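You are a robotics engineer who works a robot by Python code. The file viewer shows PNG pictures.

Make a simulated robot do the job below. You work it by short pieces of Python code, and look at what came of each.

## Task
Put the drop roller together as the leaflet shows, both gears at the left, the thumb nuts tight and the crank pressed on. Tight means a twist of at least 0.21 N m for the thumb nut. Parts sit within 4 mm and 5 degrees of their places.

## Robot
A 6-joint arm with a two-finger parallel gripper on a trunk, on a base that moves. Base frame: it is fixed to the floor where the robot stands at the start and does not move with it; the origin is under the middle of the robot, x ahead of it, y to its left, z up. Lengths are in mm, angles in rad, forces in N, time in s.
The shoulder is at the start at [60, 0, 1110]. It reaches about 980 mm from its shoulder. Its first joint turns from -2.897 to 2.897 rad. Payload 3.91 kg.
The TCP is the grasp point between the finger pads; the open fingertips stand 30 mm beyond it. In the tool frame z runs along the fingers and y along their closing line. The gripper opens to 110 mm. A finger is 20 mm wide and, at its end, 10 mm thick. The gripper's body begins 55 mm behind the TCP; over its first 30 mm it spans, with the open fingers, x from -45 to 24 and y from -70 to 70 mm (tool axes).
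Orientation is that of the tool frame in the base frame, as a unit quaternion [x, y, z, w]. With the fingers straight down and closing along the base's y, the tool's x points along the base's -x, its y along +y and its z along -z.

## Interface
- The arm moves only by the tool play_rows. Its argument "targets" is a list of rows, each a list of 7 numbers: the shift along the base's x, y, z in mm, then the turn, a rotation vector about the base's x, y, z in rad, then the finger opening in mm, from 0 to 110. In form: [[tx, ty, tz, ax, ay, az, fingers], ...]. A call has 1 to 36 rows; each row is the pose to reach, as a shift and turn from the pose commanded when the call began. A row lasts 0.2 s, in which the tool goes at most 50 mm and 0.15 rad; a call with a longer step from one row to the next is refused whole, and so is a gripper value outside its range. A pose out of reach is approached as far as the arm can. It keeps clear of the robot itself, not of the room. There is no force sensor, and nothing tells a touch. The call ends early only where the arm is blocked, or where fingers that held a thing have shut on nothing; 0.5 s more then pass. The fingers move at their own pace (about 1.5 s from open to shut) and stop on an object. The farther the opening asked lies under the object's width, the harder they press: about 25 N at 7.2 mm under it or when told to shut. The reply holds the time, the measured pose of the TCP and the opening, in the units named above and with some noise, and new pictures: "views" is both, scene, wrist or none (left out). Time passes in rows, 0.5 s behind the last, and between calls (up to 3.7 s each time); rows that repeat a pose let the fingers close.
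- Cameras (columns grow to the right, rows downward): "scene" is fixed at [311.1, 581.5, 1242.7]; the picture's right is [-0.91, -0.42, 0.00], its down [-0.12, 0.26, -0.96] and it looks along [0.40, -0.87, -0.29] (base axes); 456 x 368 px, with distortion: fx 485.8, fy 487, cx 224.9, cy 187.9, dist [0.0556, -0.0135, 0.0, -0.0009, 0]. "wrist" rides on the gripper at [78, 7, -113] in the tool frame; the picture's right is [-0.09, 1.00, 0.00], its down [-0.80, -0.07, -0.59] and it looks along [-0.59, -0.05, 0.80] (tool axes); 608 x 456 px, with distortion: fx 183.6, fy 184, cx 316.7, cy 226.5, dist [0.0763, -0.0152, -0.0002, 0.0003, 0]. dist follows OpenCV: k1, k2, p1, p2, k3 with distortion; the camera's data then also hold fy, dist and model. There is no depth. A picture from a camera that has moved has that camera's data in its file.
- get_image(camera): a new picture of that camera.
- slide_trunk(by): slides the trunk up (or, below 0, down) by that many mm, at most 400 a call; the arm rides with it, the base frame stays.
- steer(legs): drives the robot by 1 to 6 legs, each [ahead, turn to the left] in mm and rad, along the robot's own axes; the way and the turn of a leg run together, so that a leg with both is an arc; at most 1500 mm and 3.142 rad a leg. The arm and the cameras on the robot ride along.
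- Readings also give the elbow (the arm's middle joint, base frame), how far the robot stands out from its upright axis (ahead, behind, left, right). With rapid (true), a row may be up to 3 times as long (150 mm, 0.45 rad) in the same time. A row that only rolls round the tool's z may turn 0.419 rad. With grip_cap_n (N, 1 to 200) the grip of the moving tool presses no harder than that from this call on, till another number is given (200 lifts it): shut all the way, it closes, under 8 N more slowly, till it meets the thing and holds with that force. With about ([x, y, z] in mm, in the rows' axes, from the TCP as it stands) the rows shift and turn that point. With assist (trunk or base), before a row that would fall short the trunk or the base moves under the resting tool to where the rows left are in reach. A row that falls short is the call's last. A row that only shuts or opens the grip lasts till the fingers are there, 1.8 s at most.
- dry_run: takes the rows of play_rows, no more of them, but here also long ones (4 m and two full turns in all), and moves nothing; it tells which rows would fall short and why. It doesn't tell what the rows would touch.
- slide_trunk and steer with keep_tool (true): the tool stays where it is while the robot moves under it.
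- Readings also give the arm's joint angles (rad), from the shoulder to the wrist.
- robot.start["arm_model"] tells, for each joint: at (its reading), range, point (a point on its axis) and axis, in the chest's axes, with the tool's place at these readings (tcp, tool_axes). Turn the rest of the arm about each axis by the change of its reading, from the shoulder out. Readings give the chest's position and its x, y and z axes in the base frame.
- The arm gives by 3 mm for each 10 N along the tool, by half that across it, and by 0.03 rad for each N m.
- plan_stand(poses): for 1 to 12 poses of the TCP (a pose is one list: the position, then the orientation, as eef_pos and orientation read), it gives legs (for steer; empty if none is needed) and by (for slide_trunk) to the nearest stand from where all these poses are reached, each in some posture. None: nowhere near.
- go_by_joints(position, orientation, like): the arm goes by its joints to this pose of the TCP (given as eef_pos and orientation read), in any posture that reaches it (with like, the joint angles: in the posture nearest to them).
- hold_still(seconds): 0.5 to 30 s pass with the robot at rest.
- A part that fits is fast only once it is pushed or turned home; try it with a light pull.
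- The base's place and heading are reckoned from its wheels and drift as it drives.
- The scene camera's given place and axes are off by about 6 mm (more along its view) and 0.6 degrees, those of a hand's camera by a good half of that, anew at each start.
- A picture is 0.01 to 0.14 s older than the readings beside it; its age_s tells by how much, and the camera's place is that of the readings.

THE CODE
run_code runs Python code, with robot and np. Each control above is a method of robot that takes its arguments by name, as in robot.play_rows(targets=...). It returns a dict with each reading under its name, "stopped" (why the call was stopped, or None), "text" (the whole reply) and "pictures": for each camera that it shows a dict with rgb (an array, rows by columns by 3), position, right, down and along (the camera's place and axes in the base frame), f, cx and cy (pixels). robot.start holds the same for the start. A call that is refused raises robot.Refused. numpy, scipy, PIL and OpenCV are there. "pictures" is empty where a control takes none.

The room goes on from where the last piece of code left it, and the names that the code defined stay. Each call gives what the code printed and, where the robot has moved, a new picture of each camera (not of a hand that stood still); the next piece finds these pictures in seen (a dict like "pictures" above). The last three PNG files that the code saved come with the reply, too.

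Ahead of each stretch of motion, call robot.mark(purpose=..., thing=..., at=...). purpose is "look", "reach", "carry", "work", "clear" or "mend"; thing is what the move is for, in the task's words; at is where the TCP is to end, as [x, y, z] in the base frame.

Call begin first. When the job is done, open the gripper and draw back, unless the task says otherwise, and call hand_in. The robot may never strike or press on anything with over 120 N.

Request:
begin()

```text
The code runs in /workdir/runs/start0.
t: 0.0
eef_pos: [330.5, -210.9, 1128.2]
orientation: [0.0, 1.0, 0.0, 0.0]
opening: 109.7
joint angles: [0.663, -0.054, 0.0, 2.225, 0.0, 0.97, -0.663]
elbow: [73.3, -11.5, 1508.8]
trunk travel left (down, up): [-535.0, 75.0]
robot x, y, heading: [1.2, -0.1, -0.001]
stands out: [389.0, 260.0, 263.0, 281.0]
chest position: [-0.3, -0.8, 1110.7]
chest axes: [[1.0, 0.0, 0.0], [0.0, 1.0, 0.0], [0.0, 0.0, 1.0]]
at 0 s; pictures: scene, wrist
```

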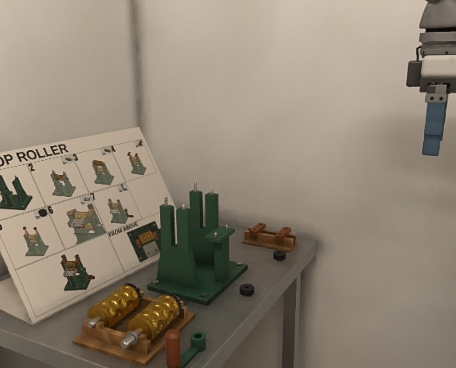

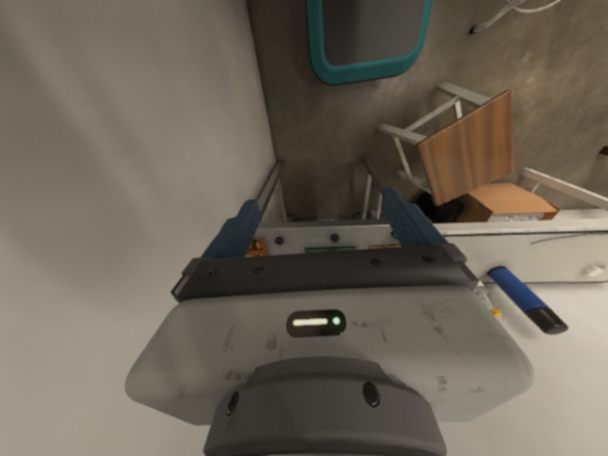

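```python
import cv2, json
from PIL import Image
s=robot.start
for k,v in s.items():
    if k!='pictures': print(k, v)
for c,p in s['pictures'].items():
    print(c,{k:v for k,v in p.items() if k!='rgb'})
def up(rgb,name,box=None,k=3):
    a=rgb if box is None else rgb[box[1]:box[3],box[0]:box[2]]
    a=cv2.resize(np.ascontiguousarray(a),None,fx=k,fy=k,interpolation=cv2.INTER_CUBIC)
    Image.fromarray(a).save(name)
sc=s['pictures']['scene']['rgb']
up(sc,'a.png',(0,110,200,340),5)
up(sc,'b.png',(60,160,330,368),5)
up(s['pictures']['wrist']['rgb'],'c.png',None,2)
```

```text
stopped None
text t: 0.0
eef_pos: [330.5, -210.9, 1128.2]
orientation: [0.0, 1.0, 0.0, 0.0]
opening: 109.7
joint angles: [0.663, -0.054, 0.0, 2.225, 0.0, 0.97, -0.663]
elbow: [73.3, -11.5, 1508.8]
trunk travel left (down, up): [-535.0, 75.0]
robot x, y, heading: [1.2, -0.1, -0.001]
stands out: [389.0, 260.0, 263.0, 281.0]
chest position: [-0.3, -0.8, 1110.7]
chest axes: [[1.0, 0.0, 0.0], [0.0, 1.0, 0.0], [0.0, 0.0, 1.0]]
t 0.0
eef_pos [330.5, -210.9, 1128.2]
orientation [0.0, 1.0, 0.0, 0.0]
opening 109.7
joint angles [0.663, -0.054, 0.0, 2.225, 0.0, 0.97, -0.663]
elbow [73.3, -11.5, 1508.8]
trunk travel left (down, up) [-535.0, 75.0]
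robot x, y, heading [1.2, -0.1, -0.001]
stands out [389.0, 260.0, 263.0, 281.0]
chest position [-0.3, -0.8, 1110.7]
chest axes [[1.0, 0.0, 0.0], [0.0, 1.0, 0.0], [0.0, 0.0, 1.0]]
arm_model {'at': [0.6627, -0.05341, 0.0, 2.22512, -0.00017, 0.96988, -0.66253], 'range': [[-2.86234, 2.86234], [-1.46608, 2.05949], [0.0, 0.0], [0.03491, 2.56563], [-2.86234, 2.86234], [-2.00713, 2.00713], [-3.00197, 3.00197]], 'point': [[60.0, 0.0, -159.8], [60.0, 0.0, 0.2], [54.9, 3.9, 120.0], [72.9, -10.1, 401.6], [166.7, -83.3, 365.8], [330.3, -211.0, 223.6], [330.3, -211.0, 153.6]], 'axis': [[0.0, 0.0, -1.0], [0.6152, 0.7883, 0.0], [0.0, 0.0, 0.0], [0.6152, 0.7883, 0.0], [0.6502, -0.5075, -0.5654], [0.6152, 0.7884, -0.0001], [0.0, -0.0001, -1.0]], 'slides': [False, False, False, False, False, False, False], 'tcp': [330.3, -211.0, 18.6], 'tool_axes': [[-1.0, 0.0, 0.0], [0.0, 1.0, -0.0001], [0.0, -0.0001, -1.0]]}
scene {'position': array([ 311.1,  581.5, 1242.7]), 'right': array([-0.9081, -0.4187,  0.    ]), 'down': array([-0.1208,  0.2619, -0.9575]), 'along': array([ 0.4009, -0.8695, -0.2884]), 'f': 485.8, 'cx': 224.9, 'cy': 187.9, 'fy': 487.0, 'dist': array([ 0.0556, -0.0135,  0.    , -0.0009,  0.    ]), 'model': 'radial', 'age_s': 0.054}
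wrist {'position': array([ 252.5, -203.9, 1241.1]), 'right': array([0.0876, 0.9961, 0.0012]), 'down': array([ 0.8006, -0.0711,  0.595 ]), 'along': array([ 0.5928, -0.0511, -0.8037]), 'f': 183.6, 'cx': 316.7, 'cy': 226.5, 'fy': 184.0, 'dist': array([ 0.0763, -0.0152, -0.0002,  0.0003,  0.    ]), 'model': 'radial', 'age_s': 0.024}
at 0 s; pictures: a.png, b.png, c.png
```

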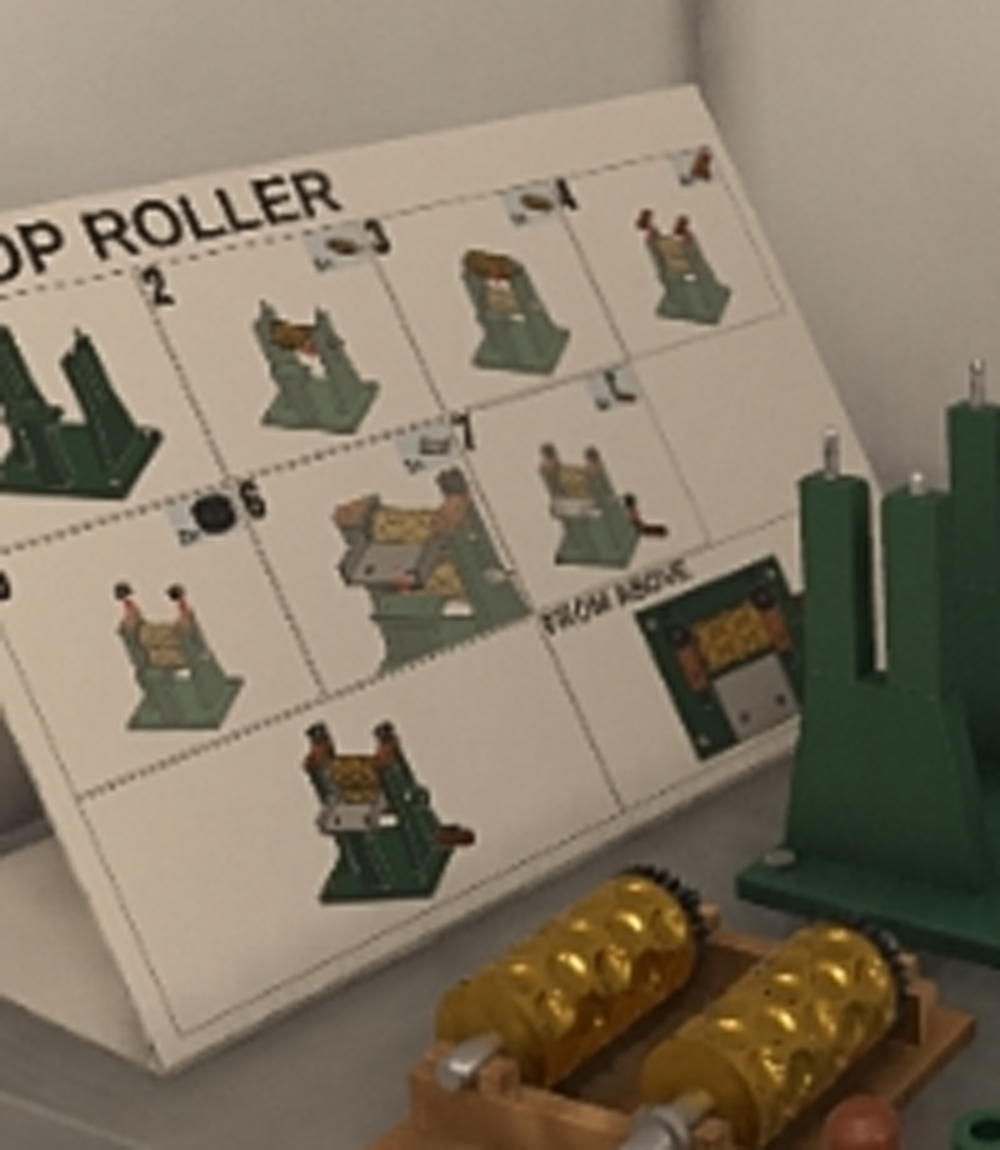

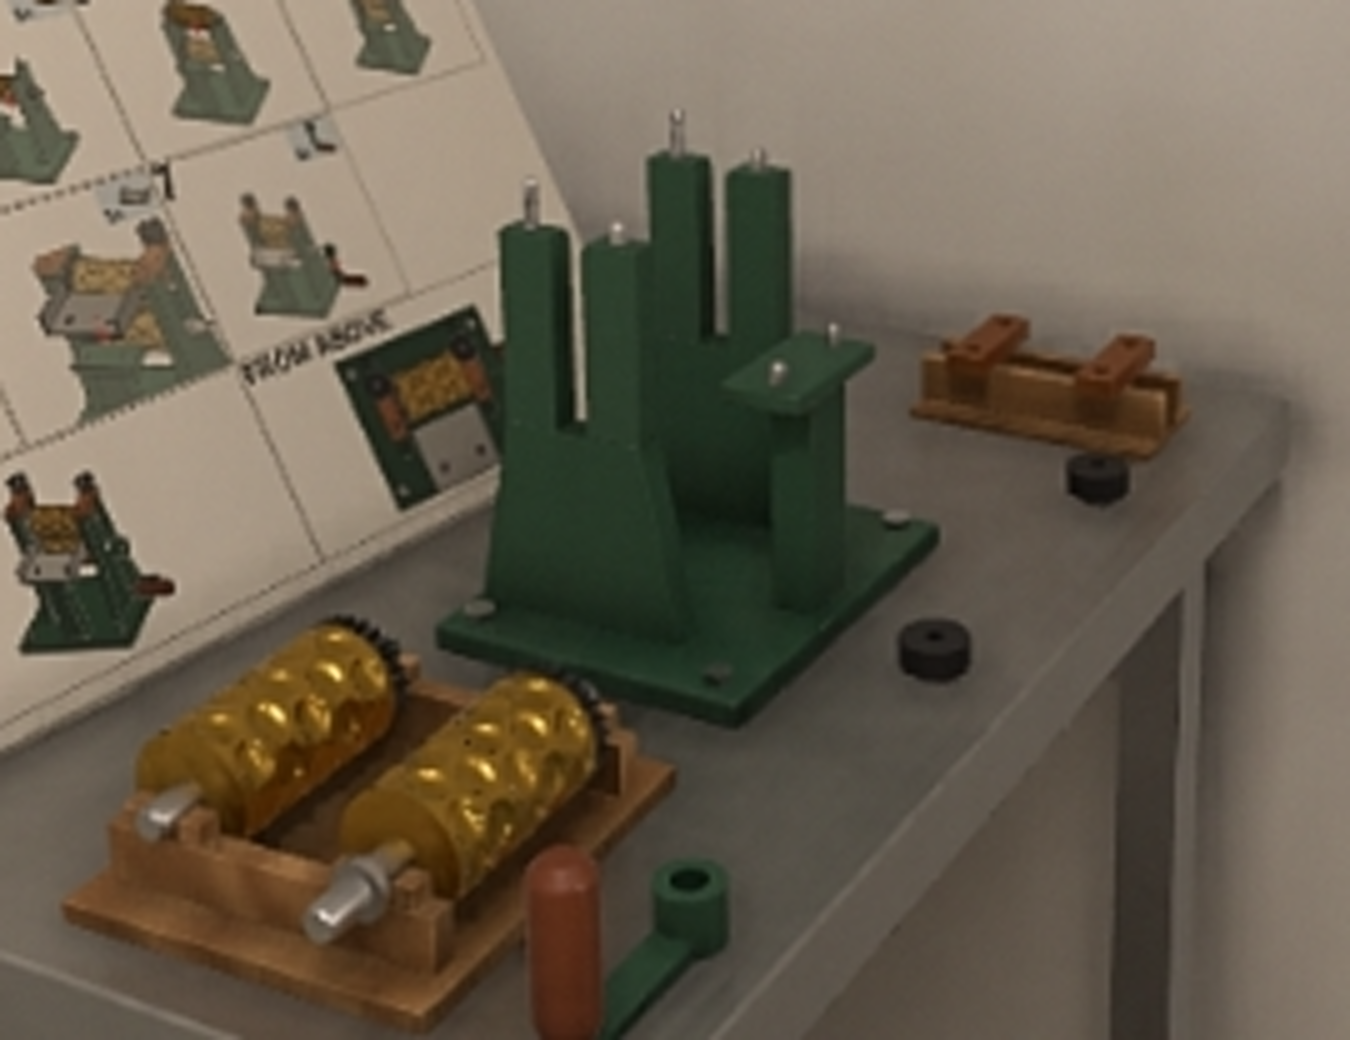

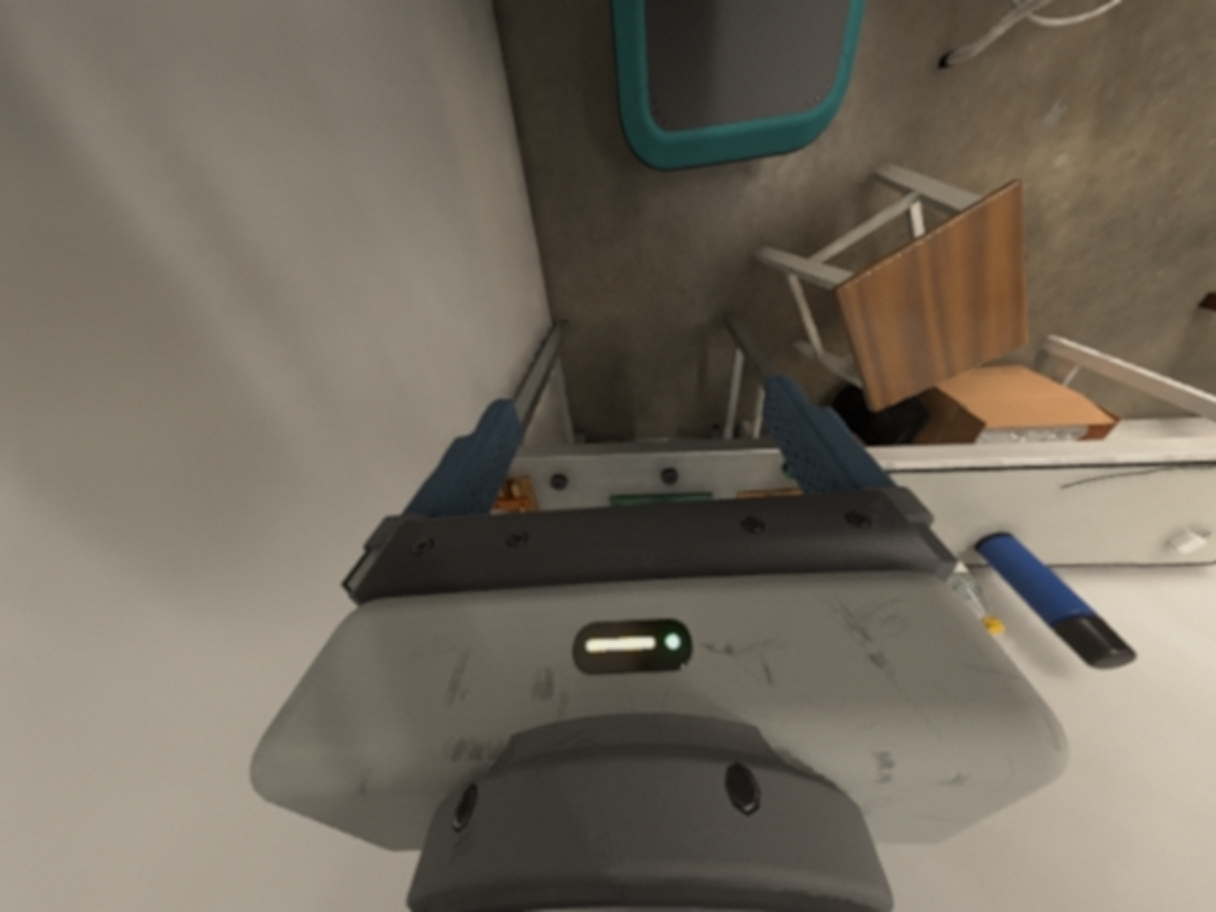

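```python
from scipy.spatial.transform import Rotation as Rot
from scipy.optimize import least_squares
np.set_printoptions(precision=2,suppress=True,linewidth=160)
def K(p): return np.array([[p['f'],0,p['cx']],[0,p['fy'],p['cy']],[0,0,1.]])
def RM(p):
    M=np.array([p['right'],p['down'],p['along']],float)
    u,_,vt=np.linalg.svd(M); return u@vt
def ray(p,uv):
    n=cv2.undistortPointsIter(np.array([[uv]],float),K(p),np.array(p['dist'],float),None,None,(3,50,1e-9))[0,0]
    d=RM(p).T@np.array([n[0],n[1],1.]); return np.array(p['position'],float),d/np.linalg.norm(d)
def proj(p,X):
    X=np.atleast_2d(np.array(X,float)); c=(X-np.array(p['position']))@RM(p).T
    x=c[:,0]/c[:,2];y=c[:,1]/c[:,2];r2=x*x+y*y;k1,k2,p1,p2,k3=p['dist']
    g=1+k1*r2+k2*r2**2+k3*r2**3
    xd=x*g+2*p1*x*y+p2*(r2+2*x*x); yd=y*g+p1*(r2+2*y*y)+2*p2*x*y
    return np.stack([p['f']*xd+p['cx'],p['fy']*yd+p['cy']],1)
def onz(p,uv,z,ax=2):
    o,d=ray(p,uv); return o+d*(z-o[ax])/d[ax]
def tri(obs):
    A=np.zeros((3,3));b=np.zeros(3)
    for p,uv in obs:
        o,d=ray(p,uv);M=np.eye(3)-np.outer(d,d);A+=M;b+=M@o
    X=np.linalg.solve(A,b)
    return X,[np.round(proj(p,X)[0]-uv,1).tolist() for p,uv in obs]
def avg(cam,n=8):
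    ps=[robot.get_image(camera=cam) for _ in range(n)]
    ps=[q['pictures'][cam] if 'pictures' in q else q for q in ps]
    p=dict(ps[0]); p['rgb']=np.clip(np.mean([q['rgb'].astype(float) for q in ps],0)+.5,0,255).astype(np.uint8)
    for k in ['position','right','down','along']: p[k]=np.mean([q[k] for q in ps],0)
    return p
r=robot.get_image(camera='scene'); print({k:v for k,v in r.items() if k not in('pictures',)})
S0=avg('scene',12);W0=avg('wrist',8)
print(S0['position'],W0['position'])
print(tri([(S0,(246.5,287)),(W0,(334.5,238))]))
print(tri([(S0,(279,253)),(W0,(279.3,240.5))]))
up(S0['rgb'],'a.png',(0,110,200,340),5)
up(S0['rgb'],'b.png',(60,160,330,368),5)
up(W0['rgb'][::-1,::-1],'c.png',(608-470,456-300,608-230,456-180),5)
print(robot.get_image(camera='scene')['text'])
```

```text
{'stopped': None, 'text': 'taken', 'taken': ''}
[ 311.1  581.5 1242.7] [ 252.5 -203.9 1241.1]
(array([ 619.97, -180.49,  804.09]), [[-1.1, -1.2], [-0.0, -1.0]])
(array([ 614.21, -351.94,  804.09]), [[-1.1, -1.2], [0.0, -1.1]])
taken
at 0 s; pictures: a.png, b.png, c.png
```

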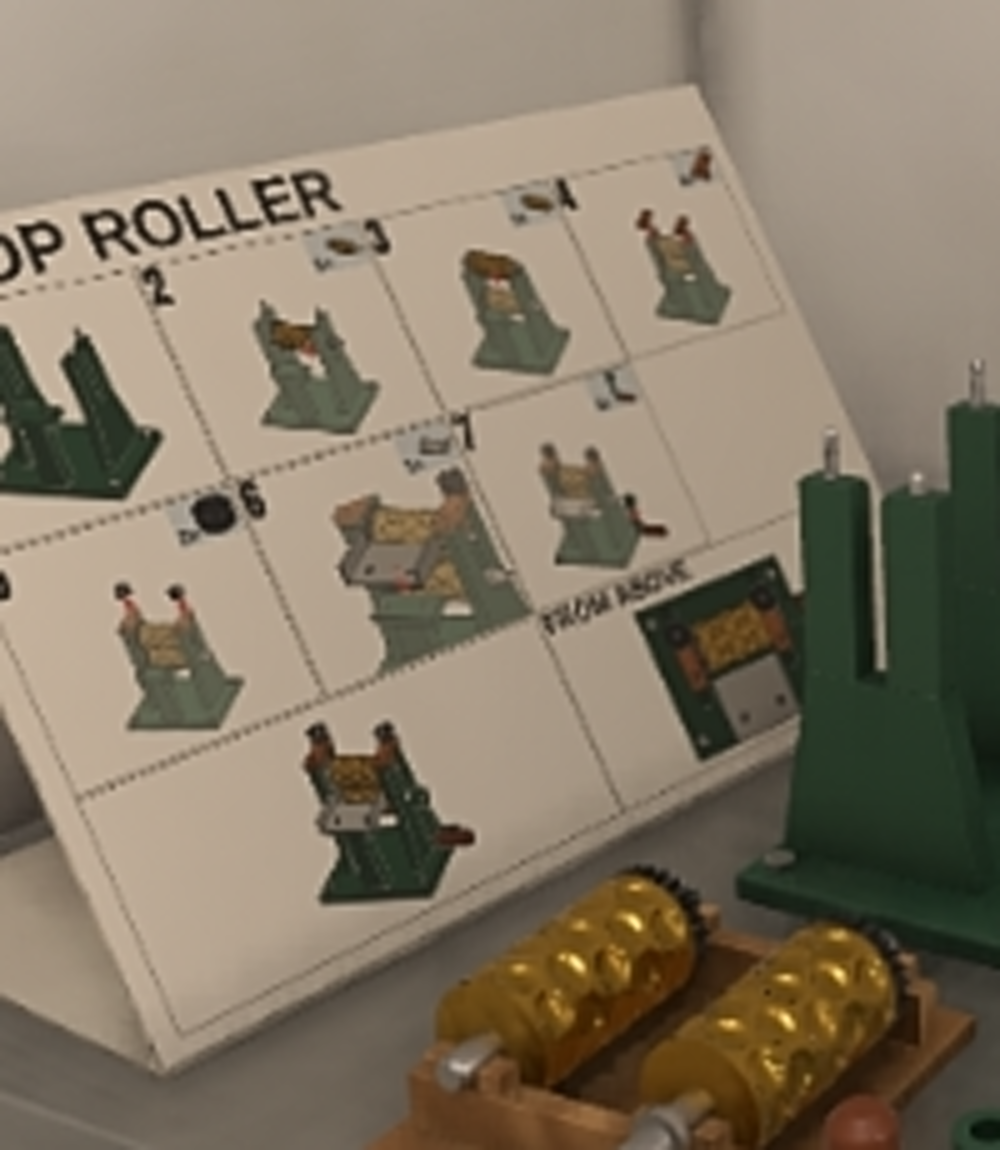

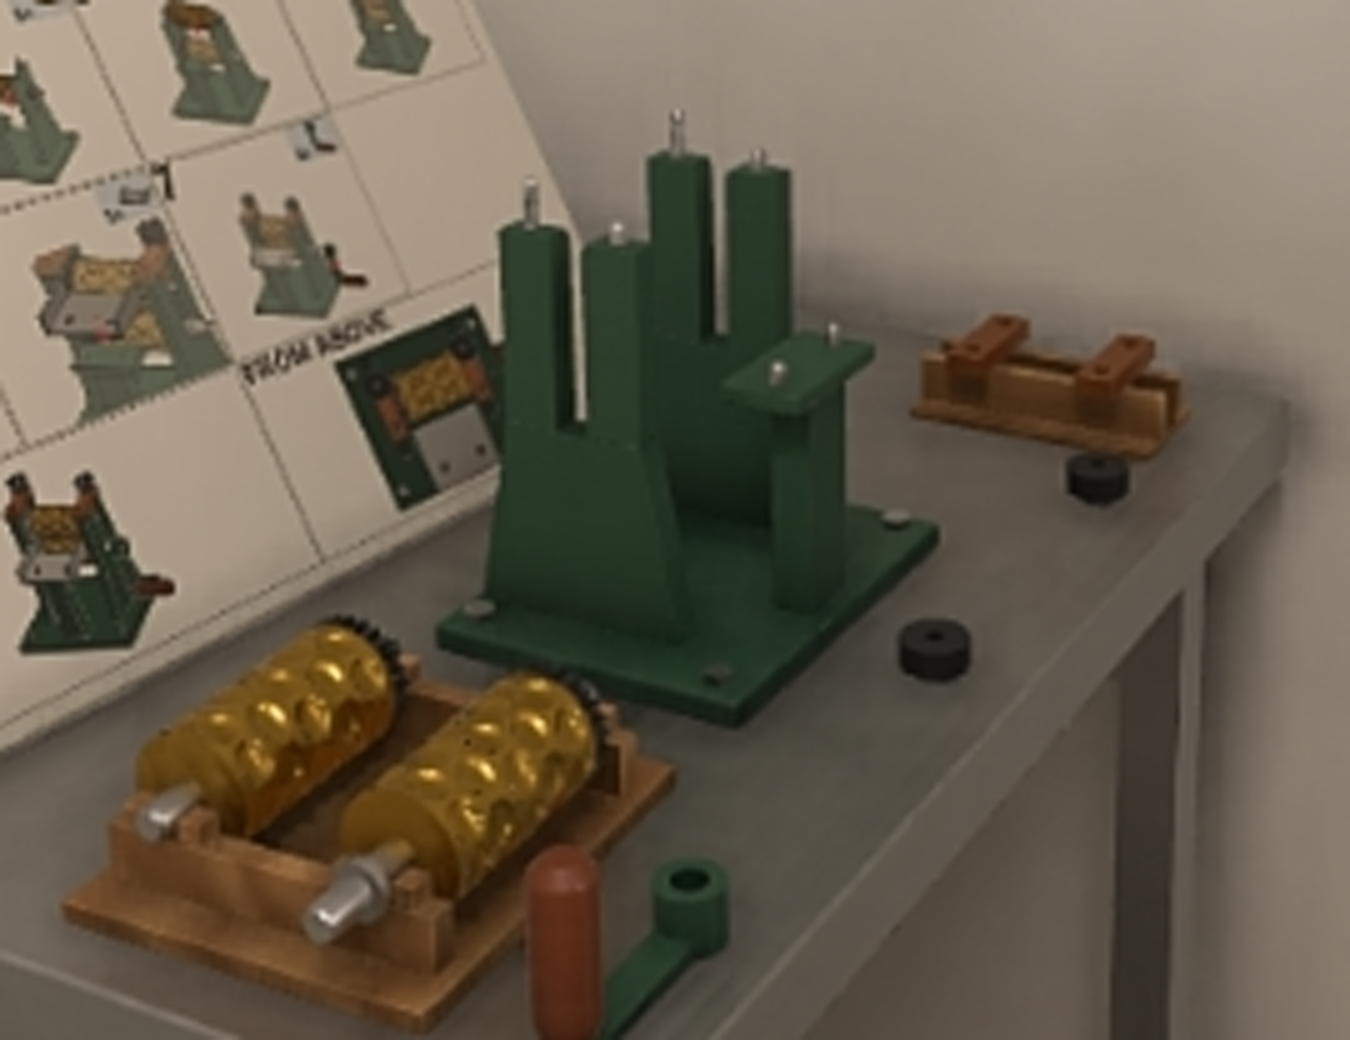

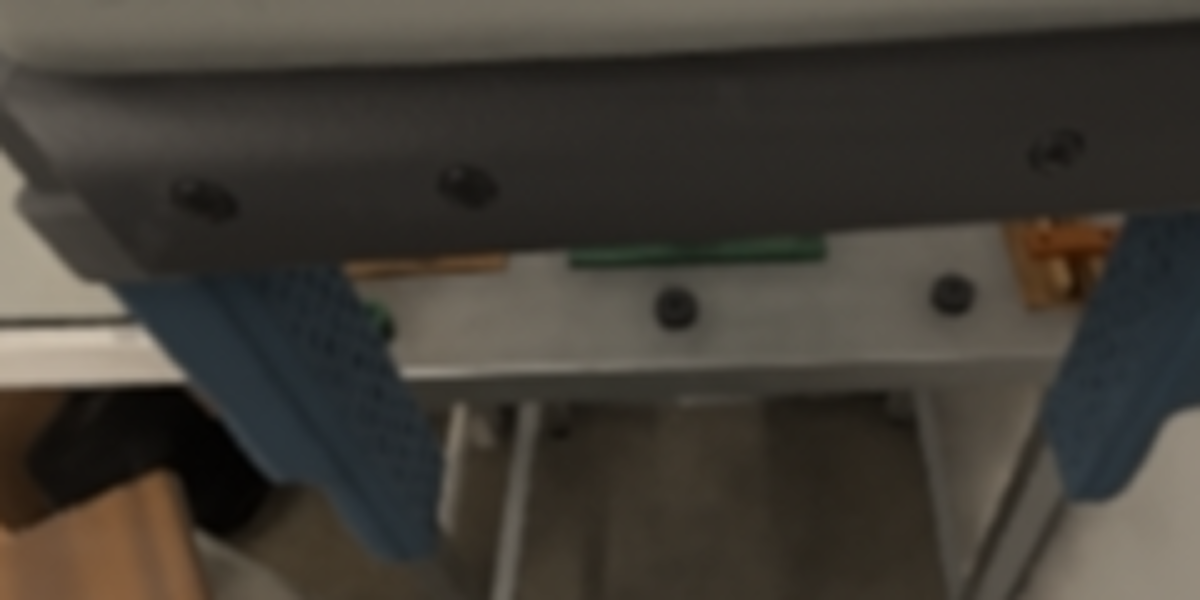

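```python
def B(u,v,box,k): return (box[0]+(u+.5)/k-.5, box[1]+(v+.5)/k-.5)
bb=(60,160)
ZT=790
for n,(u,v),z in [('base near-left bottom',(737,725),ZT),('base near-left top',(737,702),ZT+10),('base far-left top',(437,628),ZT+10),('base near-right top',(940,524),ZT+10),
 ('cradle near-left',(424,1015),ZT+6),('cradle far-left',(64,905),ZT+6),('cradle near-right',(677,767),ZT+6),
 ('caprack a',(910,410),ZT+5),('caprack b',(1150,447),ZT+5),('caprack c',(1190,408),ZT+5),('table corner',(1287,400),ZT),('table edge',(720,1035),ZT),
 ('crank hub top',(690,878),ZT+25),('crank hub base',(692,940),ZT),('table left edge',(0,958),ZT),('table left edge',(240,1035),ZT),('leaflet bottom',(0,730),ZT),('leaflet bottom',(495,500),ZT),
 ('cheekL bottom far',(485,595),ZT+10),('cheekL bottom near',(675,643),ZT+10)]:
    print(n,onz(S0,B(u,v,bb,5),z))
for y in (-160,-170,-180):
  print([onz(S0,B(u,v,bb,5),y,1) for u,v in [(531,180),(531,228),(617,224),(617,243),(572,430)]])
for y in (-260,-280,-300):
  print([onz(S0,B(u,v,bb,5),y,1) for u,v in [(677,110),(677,155),(758,150),(758,170)]])
```

```text
base near-left bottom [ 665.98 -111.51  790.  ]
base near-left top [ 665.25 -110.29  800.  ]
base far-left top [ 793.45 -112.18  800.  ]
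base near-right top [ 653.84 -274.4   800.  ]
cradle near-left [671.19  78.96 796.  ]
cradle far-left [803.49  79.2  796.  ]
cradle near-right [667.53 -69.06 796.  ]
caprack a [ 716.15 -390.29  795.  ]
caprack b [ 601.64 -396.91  795.  ]
caprack c [ 598.16 -447.64  795.  ]
table corner [ 562.29 -488.04  790.  ]
table edge [592.67  44.44 790.  ]
crank hub top [619.16  12.24 815.  ]
crank hub base [621.26   7.72 790.  ]
table left edge [808.94 101.49 790.  ]
table left edge [719.52 101.54 790.  ]
leaflet bottom [903.99  -0.81 790.  ]
leaflet bottom [ 845.82 -235.26  790.  ]
cheekL bottom far [ 791.35 -142.37  800.  ]
cheekL bottom near [ 705.85 -139.18  800.  ]
[array([ 774.8 , -160.  ,  966.37]), array([ 775.56, -160.  ,  947.34]), array([ 738.33, -160.  ,  954.19]), array([ 738.54, -160.  ,  946.74]), array([ 760.44, -160.  ,  867.93])]
[array([ 781.05, -170.  ,  962.64]), array([ 781.83, -170.  ,  943.35]), array([ 744.09, -170.  ,  950.3 ]), array([ 744.3 , -170.  ,  942.75]), array([ 766.5 , -170.  ,  862.88])]
[array([ 787.3 , -180.  ,  958.92]), array([ 788.09, -180.  ,  939.37]), array([ 749.85, -180.  ,  946.41]), array([ 750.07, -180.  ,  938.76]), array([ 772.56, -180.  ,  857.82])]
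[array([ 766.39, -260.  ,  968.51]), array([ 766.77, -260.  ,  949.26]), array([ 729.59, -260.  ,  956.16]), array([ 729.66, -260.  ,  947.69])]
[array([ 777.21, -280.  ,  961.99]), array([ 777.6 , -280.  ,  942.29]), array([ 739.53, -280.  ,  949.35]), array([ 739.61, -280.  ,  940.68])]
[array([ 788.03, -300.  ,  955.48]), array([ 788.43, -300.  ,  935.31]), array([ 749.48, -300.  ,  942.54]), array([ 749.56, -300.  ,  933.67])]
at 0 s; pictures: none, as the robot has not moved
```

```python
def sharp(a,s=1.0,w=1.0):
    f=a.astype(float); return np.clip(f+w*(f-cv2.GaussianBlur(f,(0,0),s)),0,255).astype(np.uint8)
def gam(a,g=0.7): return (255*(a/255.)**g).astype(np.uint8)
def tiles(rgb,boxes,k,name,cols=3):
    T=[cv2.resize(np.ascontiguousarray(rgb[b[1]:b[3],b[0]:b[2]]),None,fx=k,fy=k,interpolation=cv2.INTER_LANCZOS4) for b in boxes]
    h=max(t.shape[0] for t in T);w=max(t.shape[1] for t in T)
    rows=(len(T)+cols-1)//cols
    O=np.zeros((rows*h,cols*w,3),np.uint8)
    for i,t in enumerate(T): O[(i//cols)*h:(i//cols)*h+t.shape[0],(i%cols)*w:(i%cols)*w+t.shape[1]]=t
    Image.fromarray(O).save(name)
g=gam(S0['rgb'],0.75)
tiles(g,[(38,152,88,202),(78,142,128,192),(112,134,162,184),(10,208,60,258),(60,196,110,246),(95,182,145,232),(52,248,102,298),(118,215,168,265),(0,168,50,218)],9,'a.png')
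up(g,'b.png',(380,0,456,170),6)
up(g,'c.png',(230,210,310,270),14)
for n,uv,z in [('stool',(418,143),450),('stool',(510,91),450),('stool',(436,204),450),('stool leg',(380,127),0),('stool leg',(440,86),0),('base',(325,84),200),('base',(408,72),200),('base',(325,84),300),('base',(408,72),300),('wall',(248,0),0),('wall',(275,160),0),('table leg',(281,161),0),('table leg',(364,158),0),('tedge',(258,227),790),('tedge',(388,224),790)]:
    print(n,z,onz(W0,uv,z))
```

```text
stool 450 [466.63 176.51 450.  ]
stool 450 [338.78 430.64 450.  ]
stool 450 [753.31 326.8  450.  ]
stool leg 0 [475.99 152.22   0.  ]
stool leg 0 [323.79 432.79   0.  ]
base 200 [ 252.06 -166.24  200.  ]
base 200 [249.95 183.33 200.  ]
base 300 [ 252.1  -169.86  300.  ]
base 300 [250.19 146.14 300.  ]
wall 0 [ -41.62 -468.37    0.  ]
wall 0 [ 603.72 -508.18    0.  ]
table leg 0 [ 613.04 -470.41    0.  ]
table leg 0 [642.92  72.79   0.  ]
tedge 790 [ 571.32 -410.49  790.  ]
tedge 790 [594.87 -19.09 790.  ]
at 0 s; pictures: a.png, b.png, c.png
```

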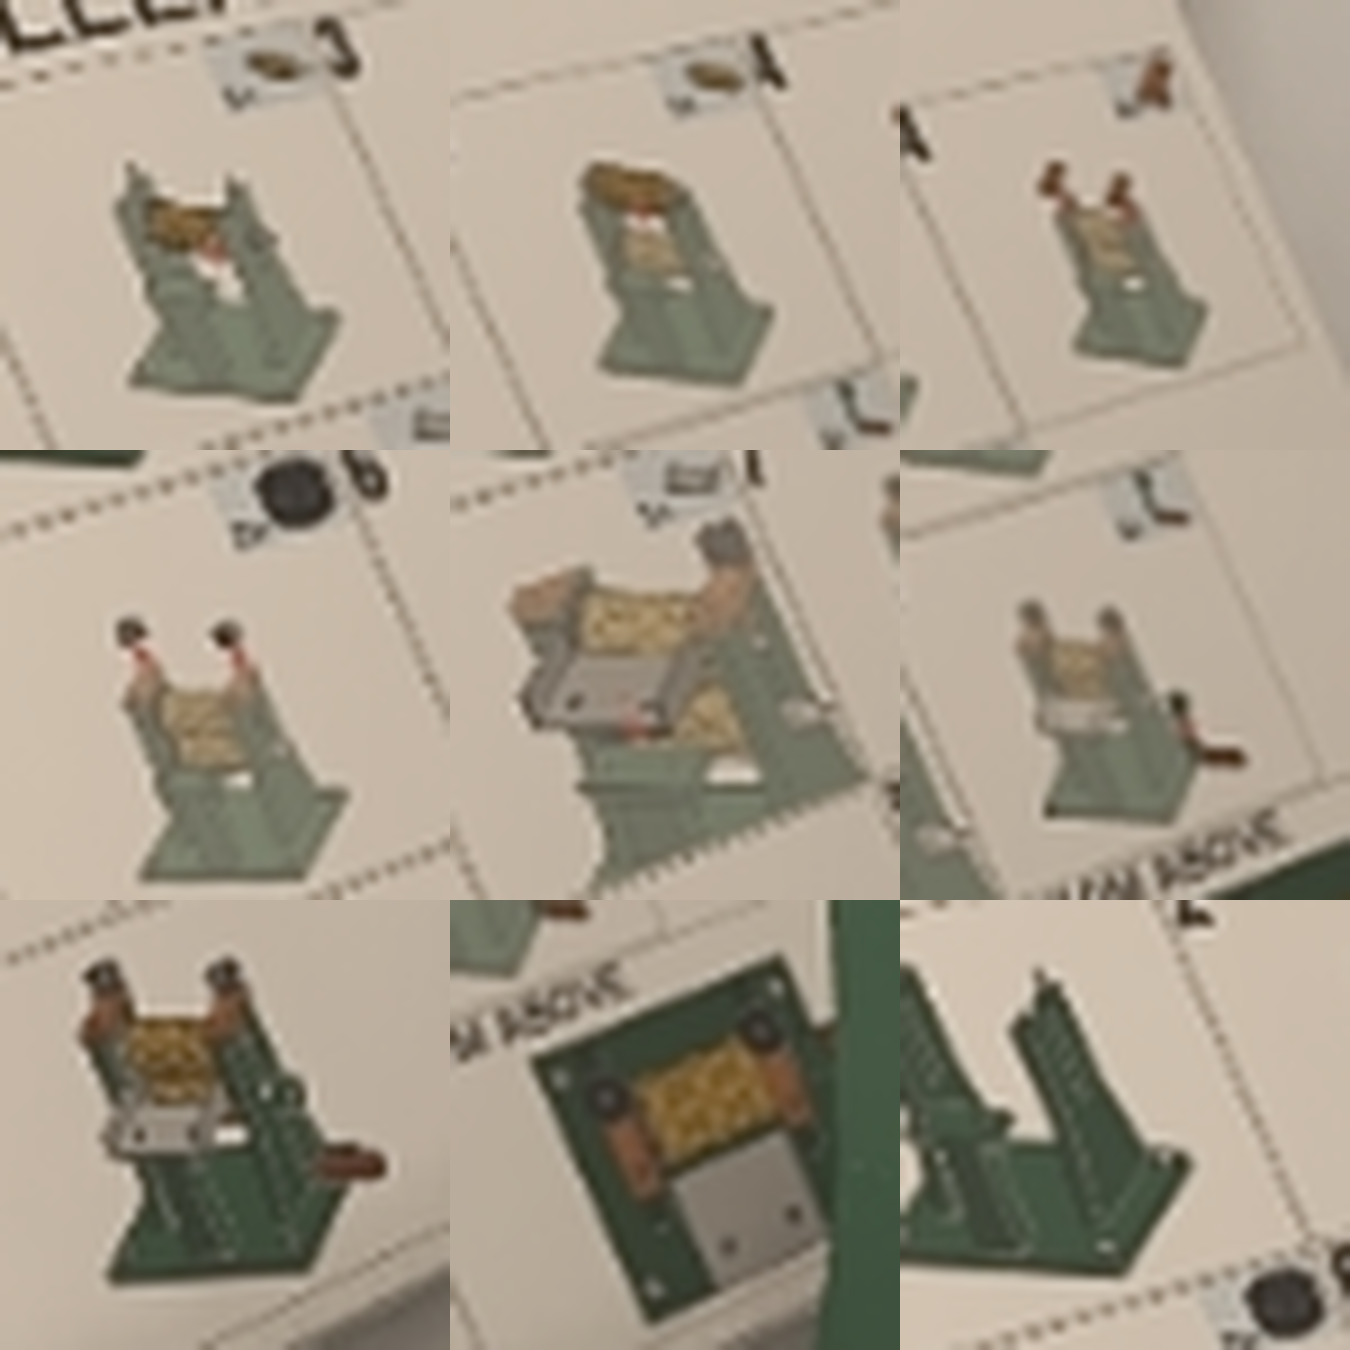

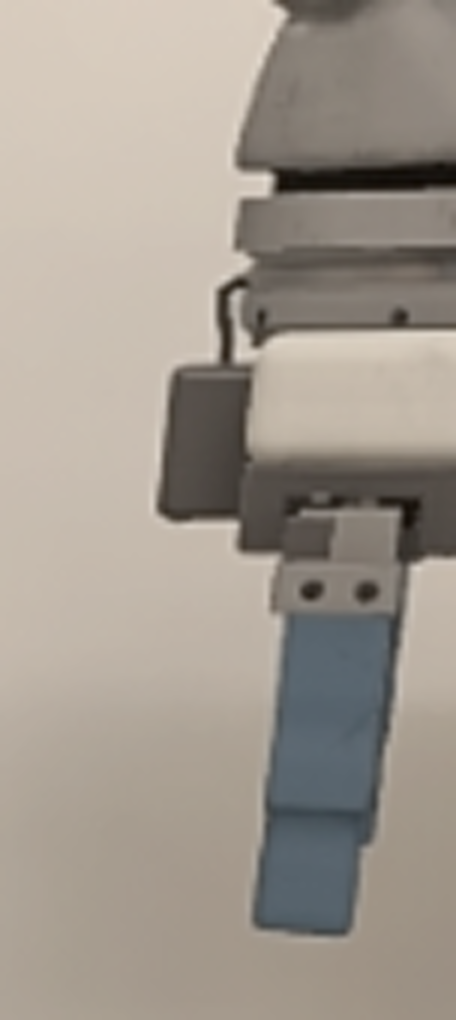

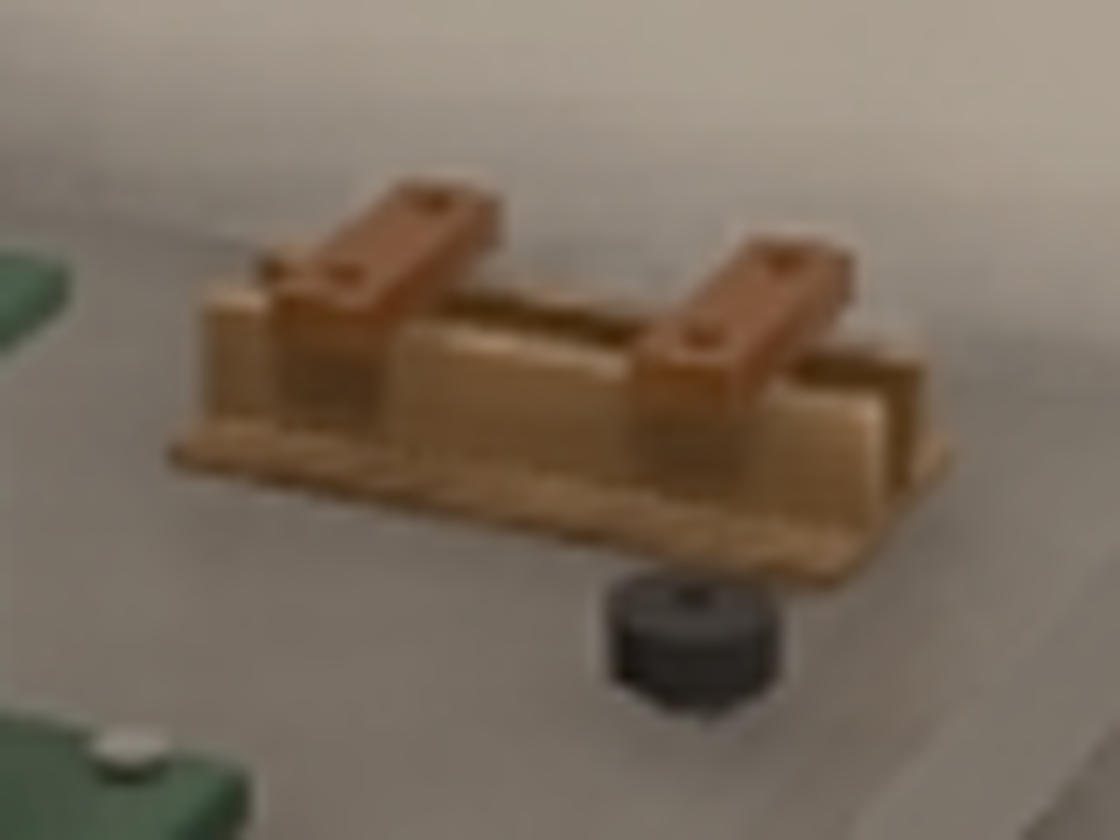

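```python
robot.mark(purpose="reach",thing="drive roller",at=[460,-211,1128])
r=robot.steer(legs=[[130,0]])
print(r['text'])
last=r
W1=avg('wrist',8);S1=avg('scene',8)
print({k:v for k,v in W1.items() if k!='rgb'}); print({k:v for k,v in S1.items() if k!='rgb'})
up(gam(W1['rgb'])[::-1,::-1],'c.png',(608-450,456-280,608-210,456-140),5)
```

```text
t: 1.9
eef_pos: [460.0, -212.9, 1127.7]
orientation: [0.001, 1.0, 0.0, 0.0]
opening: 109.7
joint angles: [0.663, -0.054, 0.0, 2.225, 0.0, 0.97, -0.663]
elbow: [205.5, -9.1, 1511.2]
trunk travel left (down, up): [-535.0, 75.0]
robot x, y, heading: [127.8, -1.1, -0.002]
stands out: [388.0, 260.0, 263.0, 281.0]
chest position: [128.8, -0.4, 1111.3]
chest axes: [[1.0, -0.0012, 0.0002], [0.0012, 1.0, 0.0], [-0.0002, 0.0, 1.0]]
{'position': array([ 381. , -205.6, 1240.1]), 'right': array([ 0.09,  1.  , -0.  ]), 'down': array([ 0.8 , -0.07,  0.59]), 'along': array([ 0.59, -0.05, -0.8 ]), 'f': 183.6, 'cx': 316.7, 'cy': 226.5, 'fy': 184.0, 'dist': array([ 0.08, -0.02, -0.  ,  0.  ,  0.  ]), 'model': 'radial', 'age_s': 0.032}
{'position': array([ 311.1,  581.5, 1242.7]), 'right': array([-0.91, -0.42,  0.  ]), 'down': array([-0.12,  0.26, -0.96]), 'along': array([ 0.4 , -0.87, -0.29]), 'f': 485.8, 'cx': 224.9, 'cy': 187.9, 'fy': 487.0, 'dist': array([ 0.06, -0.01,  0.  , -0.  ,  0.  ]), 'model': 'radial', 'age_s': 0.096}
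at 2 s; pictures: scene, wrist, c.png
```

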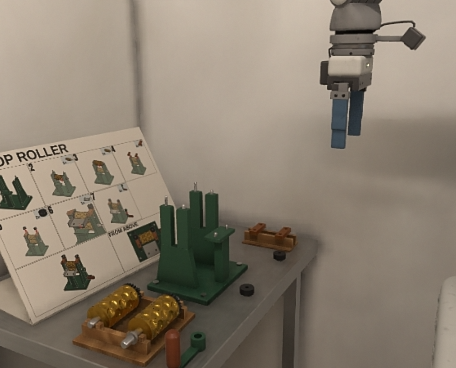

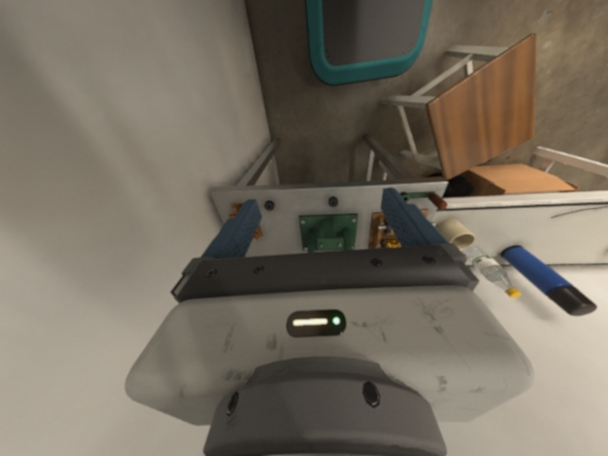

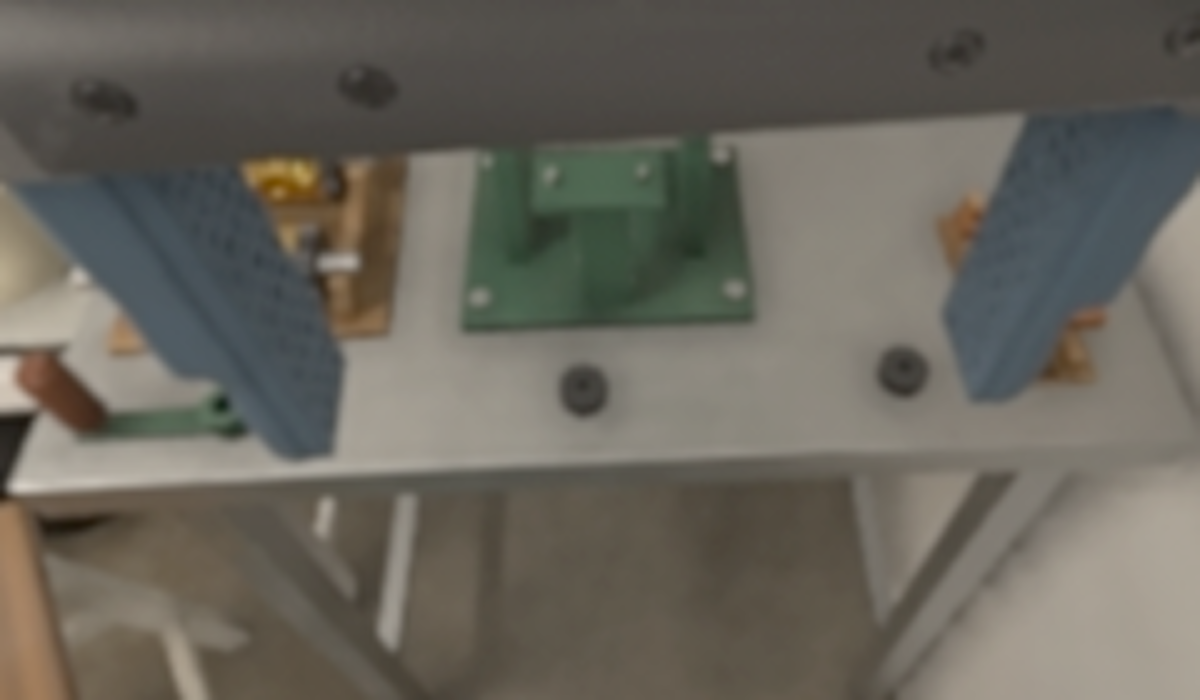

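```python
np.set_printoptions(precision=4,suppress=True,linewidth=160)
for i in range(4):
    q=robot.get_image(camera='wrist')['pictures']['wrist']; print(q['position'],q['right'],q['down'],q['along'],q['age_s'])
print(seen['wrist']['position'],seen['wrist']['along'])
print(W0['position'],W0['right'],W0['down'],W0['along'])
print(last['eef_pos'],last['orientation'],last['joint angles'],last.keys())
print([a for a in dir(robot) if not a.startswith('_')])
up(gam(S1['rgb']),'b.png',(300,0,440,160),7)
```

```text
[ 381.  -205.6 1240.1] [ 0.0887  0.996  -0.0001] [ 0.8008 -0.0713  0.5947] [ 0.5923 -0.0528 -0.8039] 0.032
[ 381.  -205.6 1240.1] [ 0.0887  0.996  -0.0001] [ 0.8008 -0.0713  0.5947] [ 0.5923 -0.0528 -0.8039] 0.032
[ 381.  -205.6 1240.1] [ 0.0887  0.996  -0.0001] [ 0.8008 -0.0713  0.5947] [ 0.5923 -0.0528 -0.8039] 0.032
[ 381.  -205.6 1240.1] [ 0.0887  0.996  -0.0001] [ 0.8008 -0.0713  0.5947] [ 0.5923 -0.0528 -0.8039] 0.032
[ 381.  -205.6 1240.1] [ 0.5923 -0.0528 -0.8039]
[ 252.5 -203.9 1241.1] [0.0876 0.9961 0.0012] [ 0.8006 -0.0711  0.595 ] [ 0.5928 -0.0511 -0.8037]
[460.0, -212.9, 1127.7] [0.001, 1.0, 0.0, 0.0] [0.663, -0.054, 0.0, 2.225, 0.0, 0.97, -0.663] dict_keys(['stopped', 'text', 't', 'eef_pos', 'orientation', 'opening', 'joint angles', 'elbow', 'trunk travel left (down, up)', 'robot x, y, heading', 'stands out', 'chest position', 'chest axes', 'pictures'])
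['Refused', 'start']
at 2 s; pictures: b.png
```

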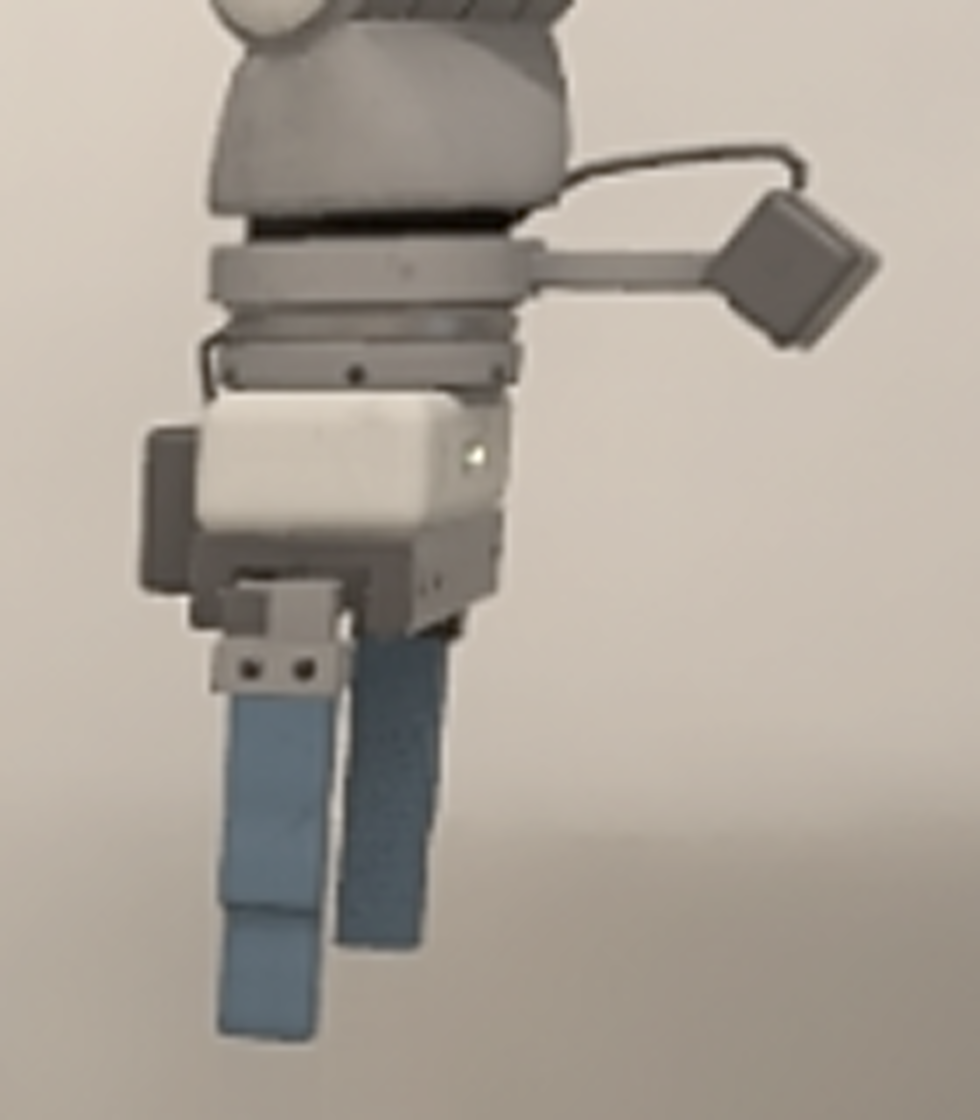

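```python
np.set_printoptions(precision=2,suppress=True,linewidth=160)
from scipy.interpolate import CubicSpline, PchipInterpolator
from scipy.spatial.transform import Slerp
R0=Rot.from_quat([0,1,0,0])
def RZ(deg): return Rot.from_euler('z',deg,degrees=True)
def down(psi): return RZ(psi)*R0
AM=robot.start['arm_model']
def fk(q):
    R=np.eye(3);t=np.zeros(3)
    for i in range(7):
        ax=np.array(AM['axis'][i]);n=np.linalg.norm(ax)
        if n==0: continue
        Ri=Rot.from_rotvec(ax/n*(q[i]-AM['at'][i])).as_matrix();pt=np.array(AM['point'][i])
        t=t+R@(pt-Ri@pt);R=R@Ri
    return R@np.array(AM['tcp'])+t, R@np.array(AM['tool_axes']).T
# nominal mount from the start
_p,_R=fk(AM['at']);_p=_p+[0,0,1110]
MNT_t=_R.T@(W0['position']-_p); MNT_R=_R.T@RM(W0).T
print('mount',MNT_t)
def toolof(p):
    R=RM(p).T@MNT_R.T; return np.array(p['position'])-R@MNT_t, Rot.from_matrix(R)
CMD={'p':toolof(W1)[0],'R':toolof(W1)[1],'g':110.}
print(CMD['p'],(CMD['R']*R0.inv()).as_rotvec(degrees=True))
CMD['R']=down((CMD['R']*R0.inv()).as_rotvec(degrees=True)[2])
def plan(wps,v=42.,w=0.135,ramp=2.0,blend=25.):
    # wps: (pos,Rot,opening); polyline with rounded corners, eased at both ends
    P=[CMD['p']]+[np.array(a[0],float) for a in wps];Rs=[CMD['R']]+[a[1] for a in wps];G=[a[2] for a in wps]
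    dur=[max(np.linalg.norm(P[i+1]-P[i])/(wps[i][3] if len(wps[i])>3 else v),(Rs[i+1]*Rs[i].inv()).magnitude()/w,1e-3) for i in range(len(wps))]
    T=np.r_[0,np.cumsum(dur)];L=T[-1]
    n=int(np.ceil(L+min(ramp,max(L,.5))));a=min(ramp,n/2)
    tt=np.arange(1,n+1);vm=L/(n-a)
    s=np.where(tt<a,vm*tt**2/(2*a),np.where(tt>n-a,L-vm*(n-tt)**2/(2*a),vm*(tt-a/2))).clip(0,L)
    P=np.array(P);sl=Slerp(T,Rot.concatenate(Rs));out=[]
    lin=lambda x:np.array([np.interp(x,T,P[:,k]) for k in range(3)])
    for x in s:
        p=lin(x)
        for j in range(1,len(T)-1):
            l0=np.linalg.norm(P[j]-P[j-1]);l1=np.linalg.norm(P[j+1]-P[j])
            h0=dur[j-1]*min(.45,blend/max(l0,1e-6));h1=dur[j]*min(.45,blend/max(l1,1e-6))
            if T[j]-h0<x<T[j]+h1:
                u=(x-T[j]+h0)/(h0+h1);p=(1-u)**2*lin(T[j]-h0)+2*u*(1-u)*P[j]+u*u*lin(T[j]+h1)
        out.append((p,sl(x),G[min(np.searchsorted(T,x,side='left')-1,len(G)-1) if x>0 else 0]))
    return out
def rows_of(path):
    rows=[];prev=np.zeros(3)
    for p,R,g in path:
        rv=(R*CMD['R'].inv()).as_rotvec();n=np.linalg.norm(rv)
        if n>1e-6:
            c=[rv*(1+2*np.pi*k/n) for k in(-1,0,1)];rv=min(c,key=lambda z:np.linalg.norm(z-prev))
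        prev=rv;rows.append([float(x) for x in [*(np.array(p)-CMD['p']),*rv,g]])
    return rows
VW=[];VS=[];LOG=[]
def play(path,**kw):
    global last,W,S
    rows=rows_of(path);assert len(rows)<=36,len(rows)
    r=robot.play_rows(targets=rows,**kw);last=r
    CMD.update(p=np.array(path[-1][0],float),R=path[-1][1],g=path[-1][2])
    W=avg('wrist',6);S=avg('scene',6);W['g']=r['opening'];VW.append(W);VS.append(S)
    p,R=toolof(W);LOG.append((dict(CMD),{k:v for k,v in r.items() if k!='pictures'}))
    pf,Rf=fk(r['joint angles'])
    print('view',len(VW)-1,'rows',len(rows),'t',r['t'],'stopped',r['stopped'],'open',r['opening'])
    print(' cmd',CMD['p'],'cam-cmd',p-CMD['p'],'eef-cmd',np.array(r['eef_pos'])-CMD['p'],'rot err deg',(R*CMD['R'].inv()).as_rotvec(degrees=True))
    print(' q',r['joint angles'],'trunk',r['trunk travel left (down, up)'],'cmd-fk',CMD['p']-pf)
    if r['stopped']: print(r['text'])
    return r
def go(wps,cap=None,**kw):
    return play(plan(wps,**kw),**({} if cap is None else {'grip_cap_n':cap}))
def dry(path): print(robot.dry_run(targets=rows_of(path))['text'])
dry([((710,-150,1070),down(-30),110),((700,5,930),down(-93),110),((700,5,840),down(-93),110),((775,5,840),down(-93),110),((750,-210,1030),down(0),110),((750,-210,880),down(86),110),((690,-420,850),down(86),110),((620,-180,825),down(0),110),((850,-420,850),down(0),110)])
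robot.mark(purpose="reach",thing="drive roller",at=[700,5,845])
go([((710,-150,1070),down(-30),110)])
up(gam(W['rgb'])[::-1,::-1],'c.png',(608-470,456-270,608-170,456-70),4)
```

```text
mount [  77.8     7.09 -112.5 ]
[ 458.74 -212.93 1127.57] [-0.08  0.03 -0.07]
would fall short: row 9 (row 9: the arm is stretched; short by 9.0 mm and 0.0 rad; no clear posture reaches the last pose from here; it does with the base 100.0 mm ahead and 0.0 to the left; it does with the tool turned by [0.0, -0.524, 0.0] rad about the base axes; with assist the robot looks for a place from which the rows are in reach)
view 0 rows 9 t 4.3 stopped None open 109.7
 cmd [ 710. -150. 1070.] cam-cmd [1.3  1.82 2.08] eef-cmd [0.7 1.  1.4] rot err deg [-0.28  0.04  0.19]
 q [0.274, 0.464, 0.0, 1.693, -0.002, 0.983, 0.246] trunk [-535.0, 75.0] cmd-fk [ 128.1    -2.95 1107.22]
at 4 s; pictures: scene, wrist, c.png
```

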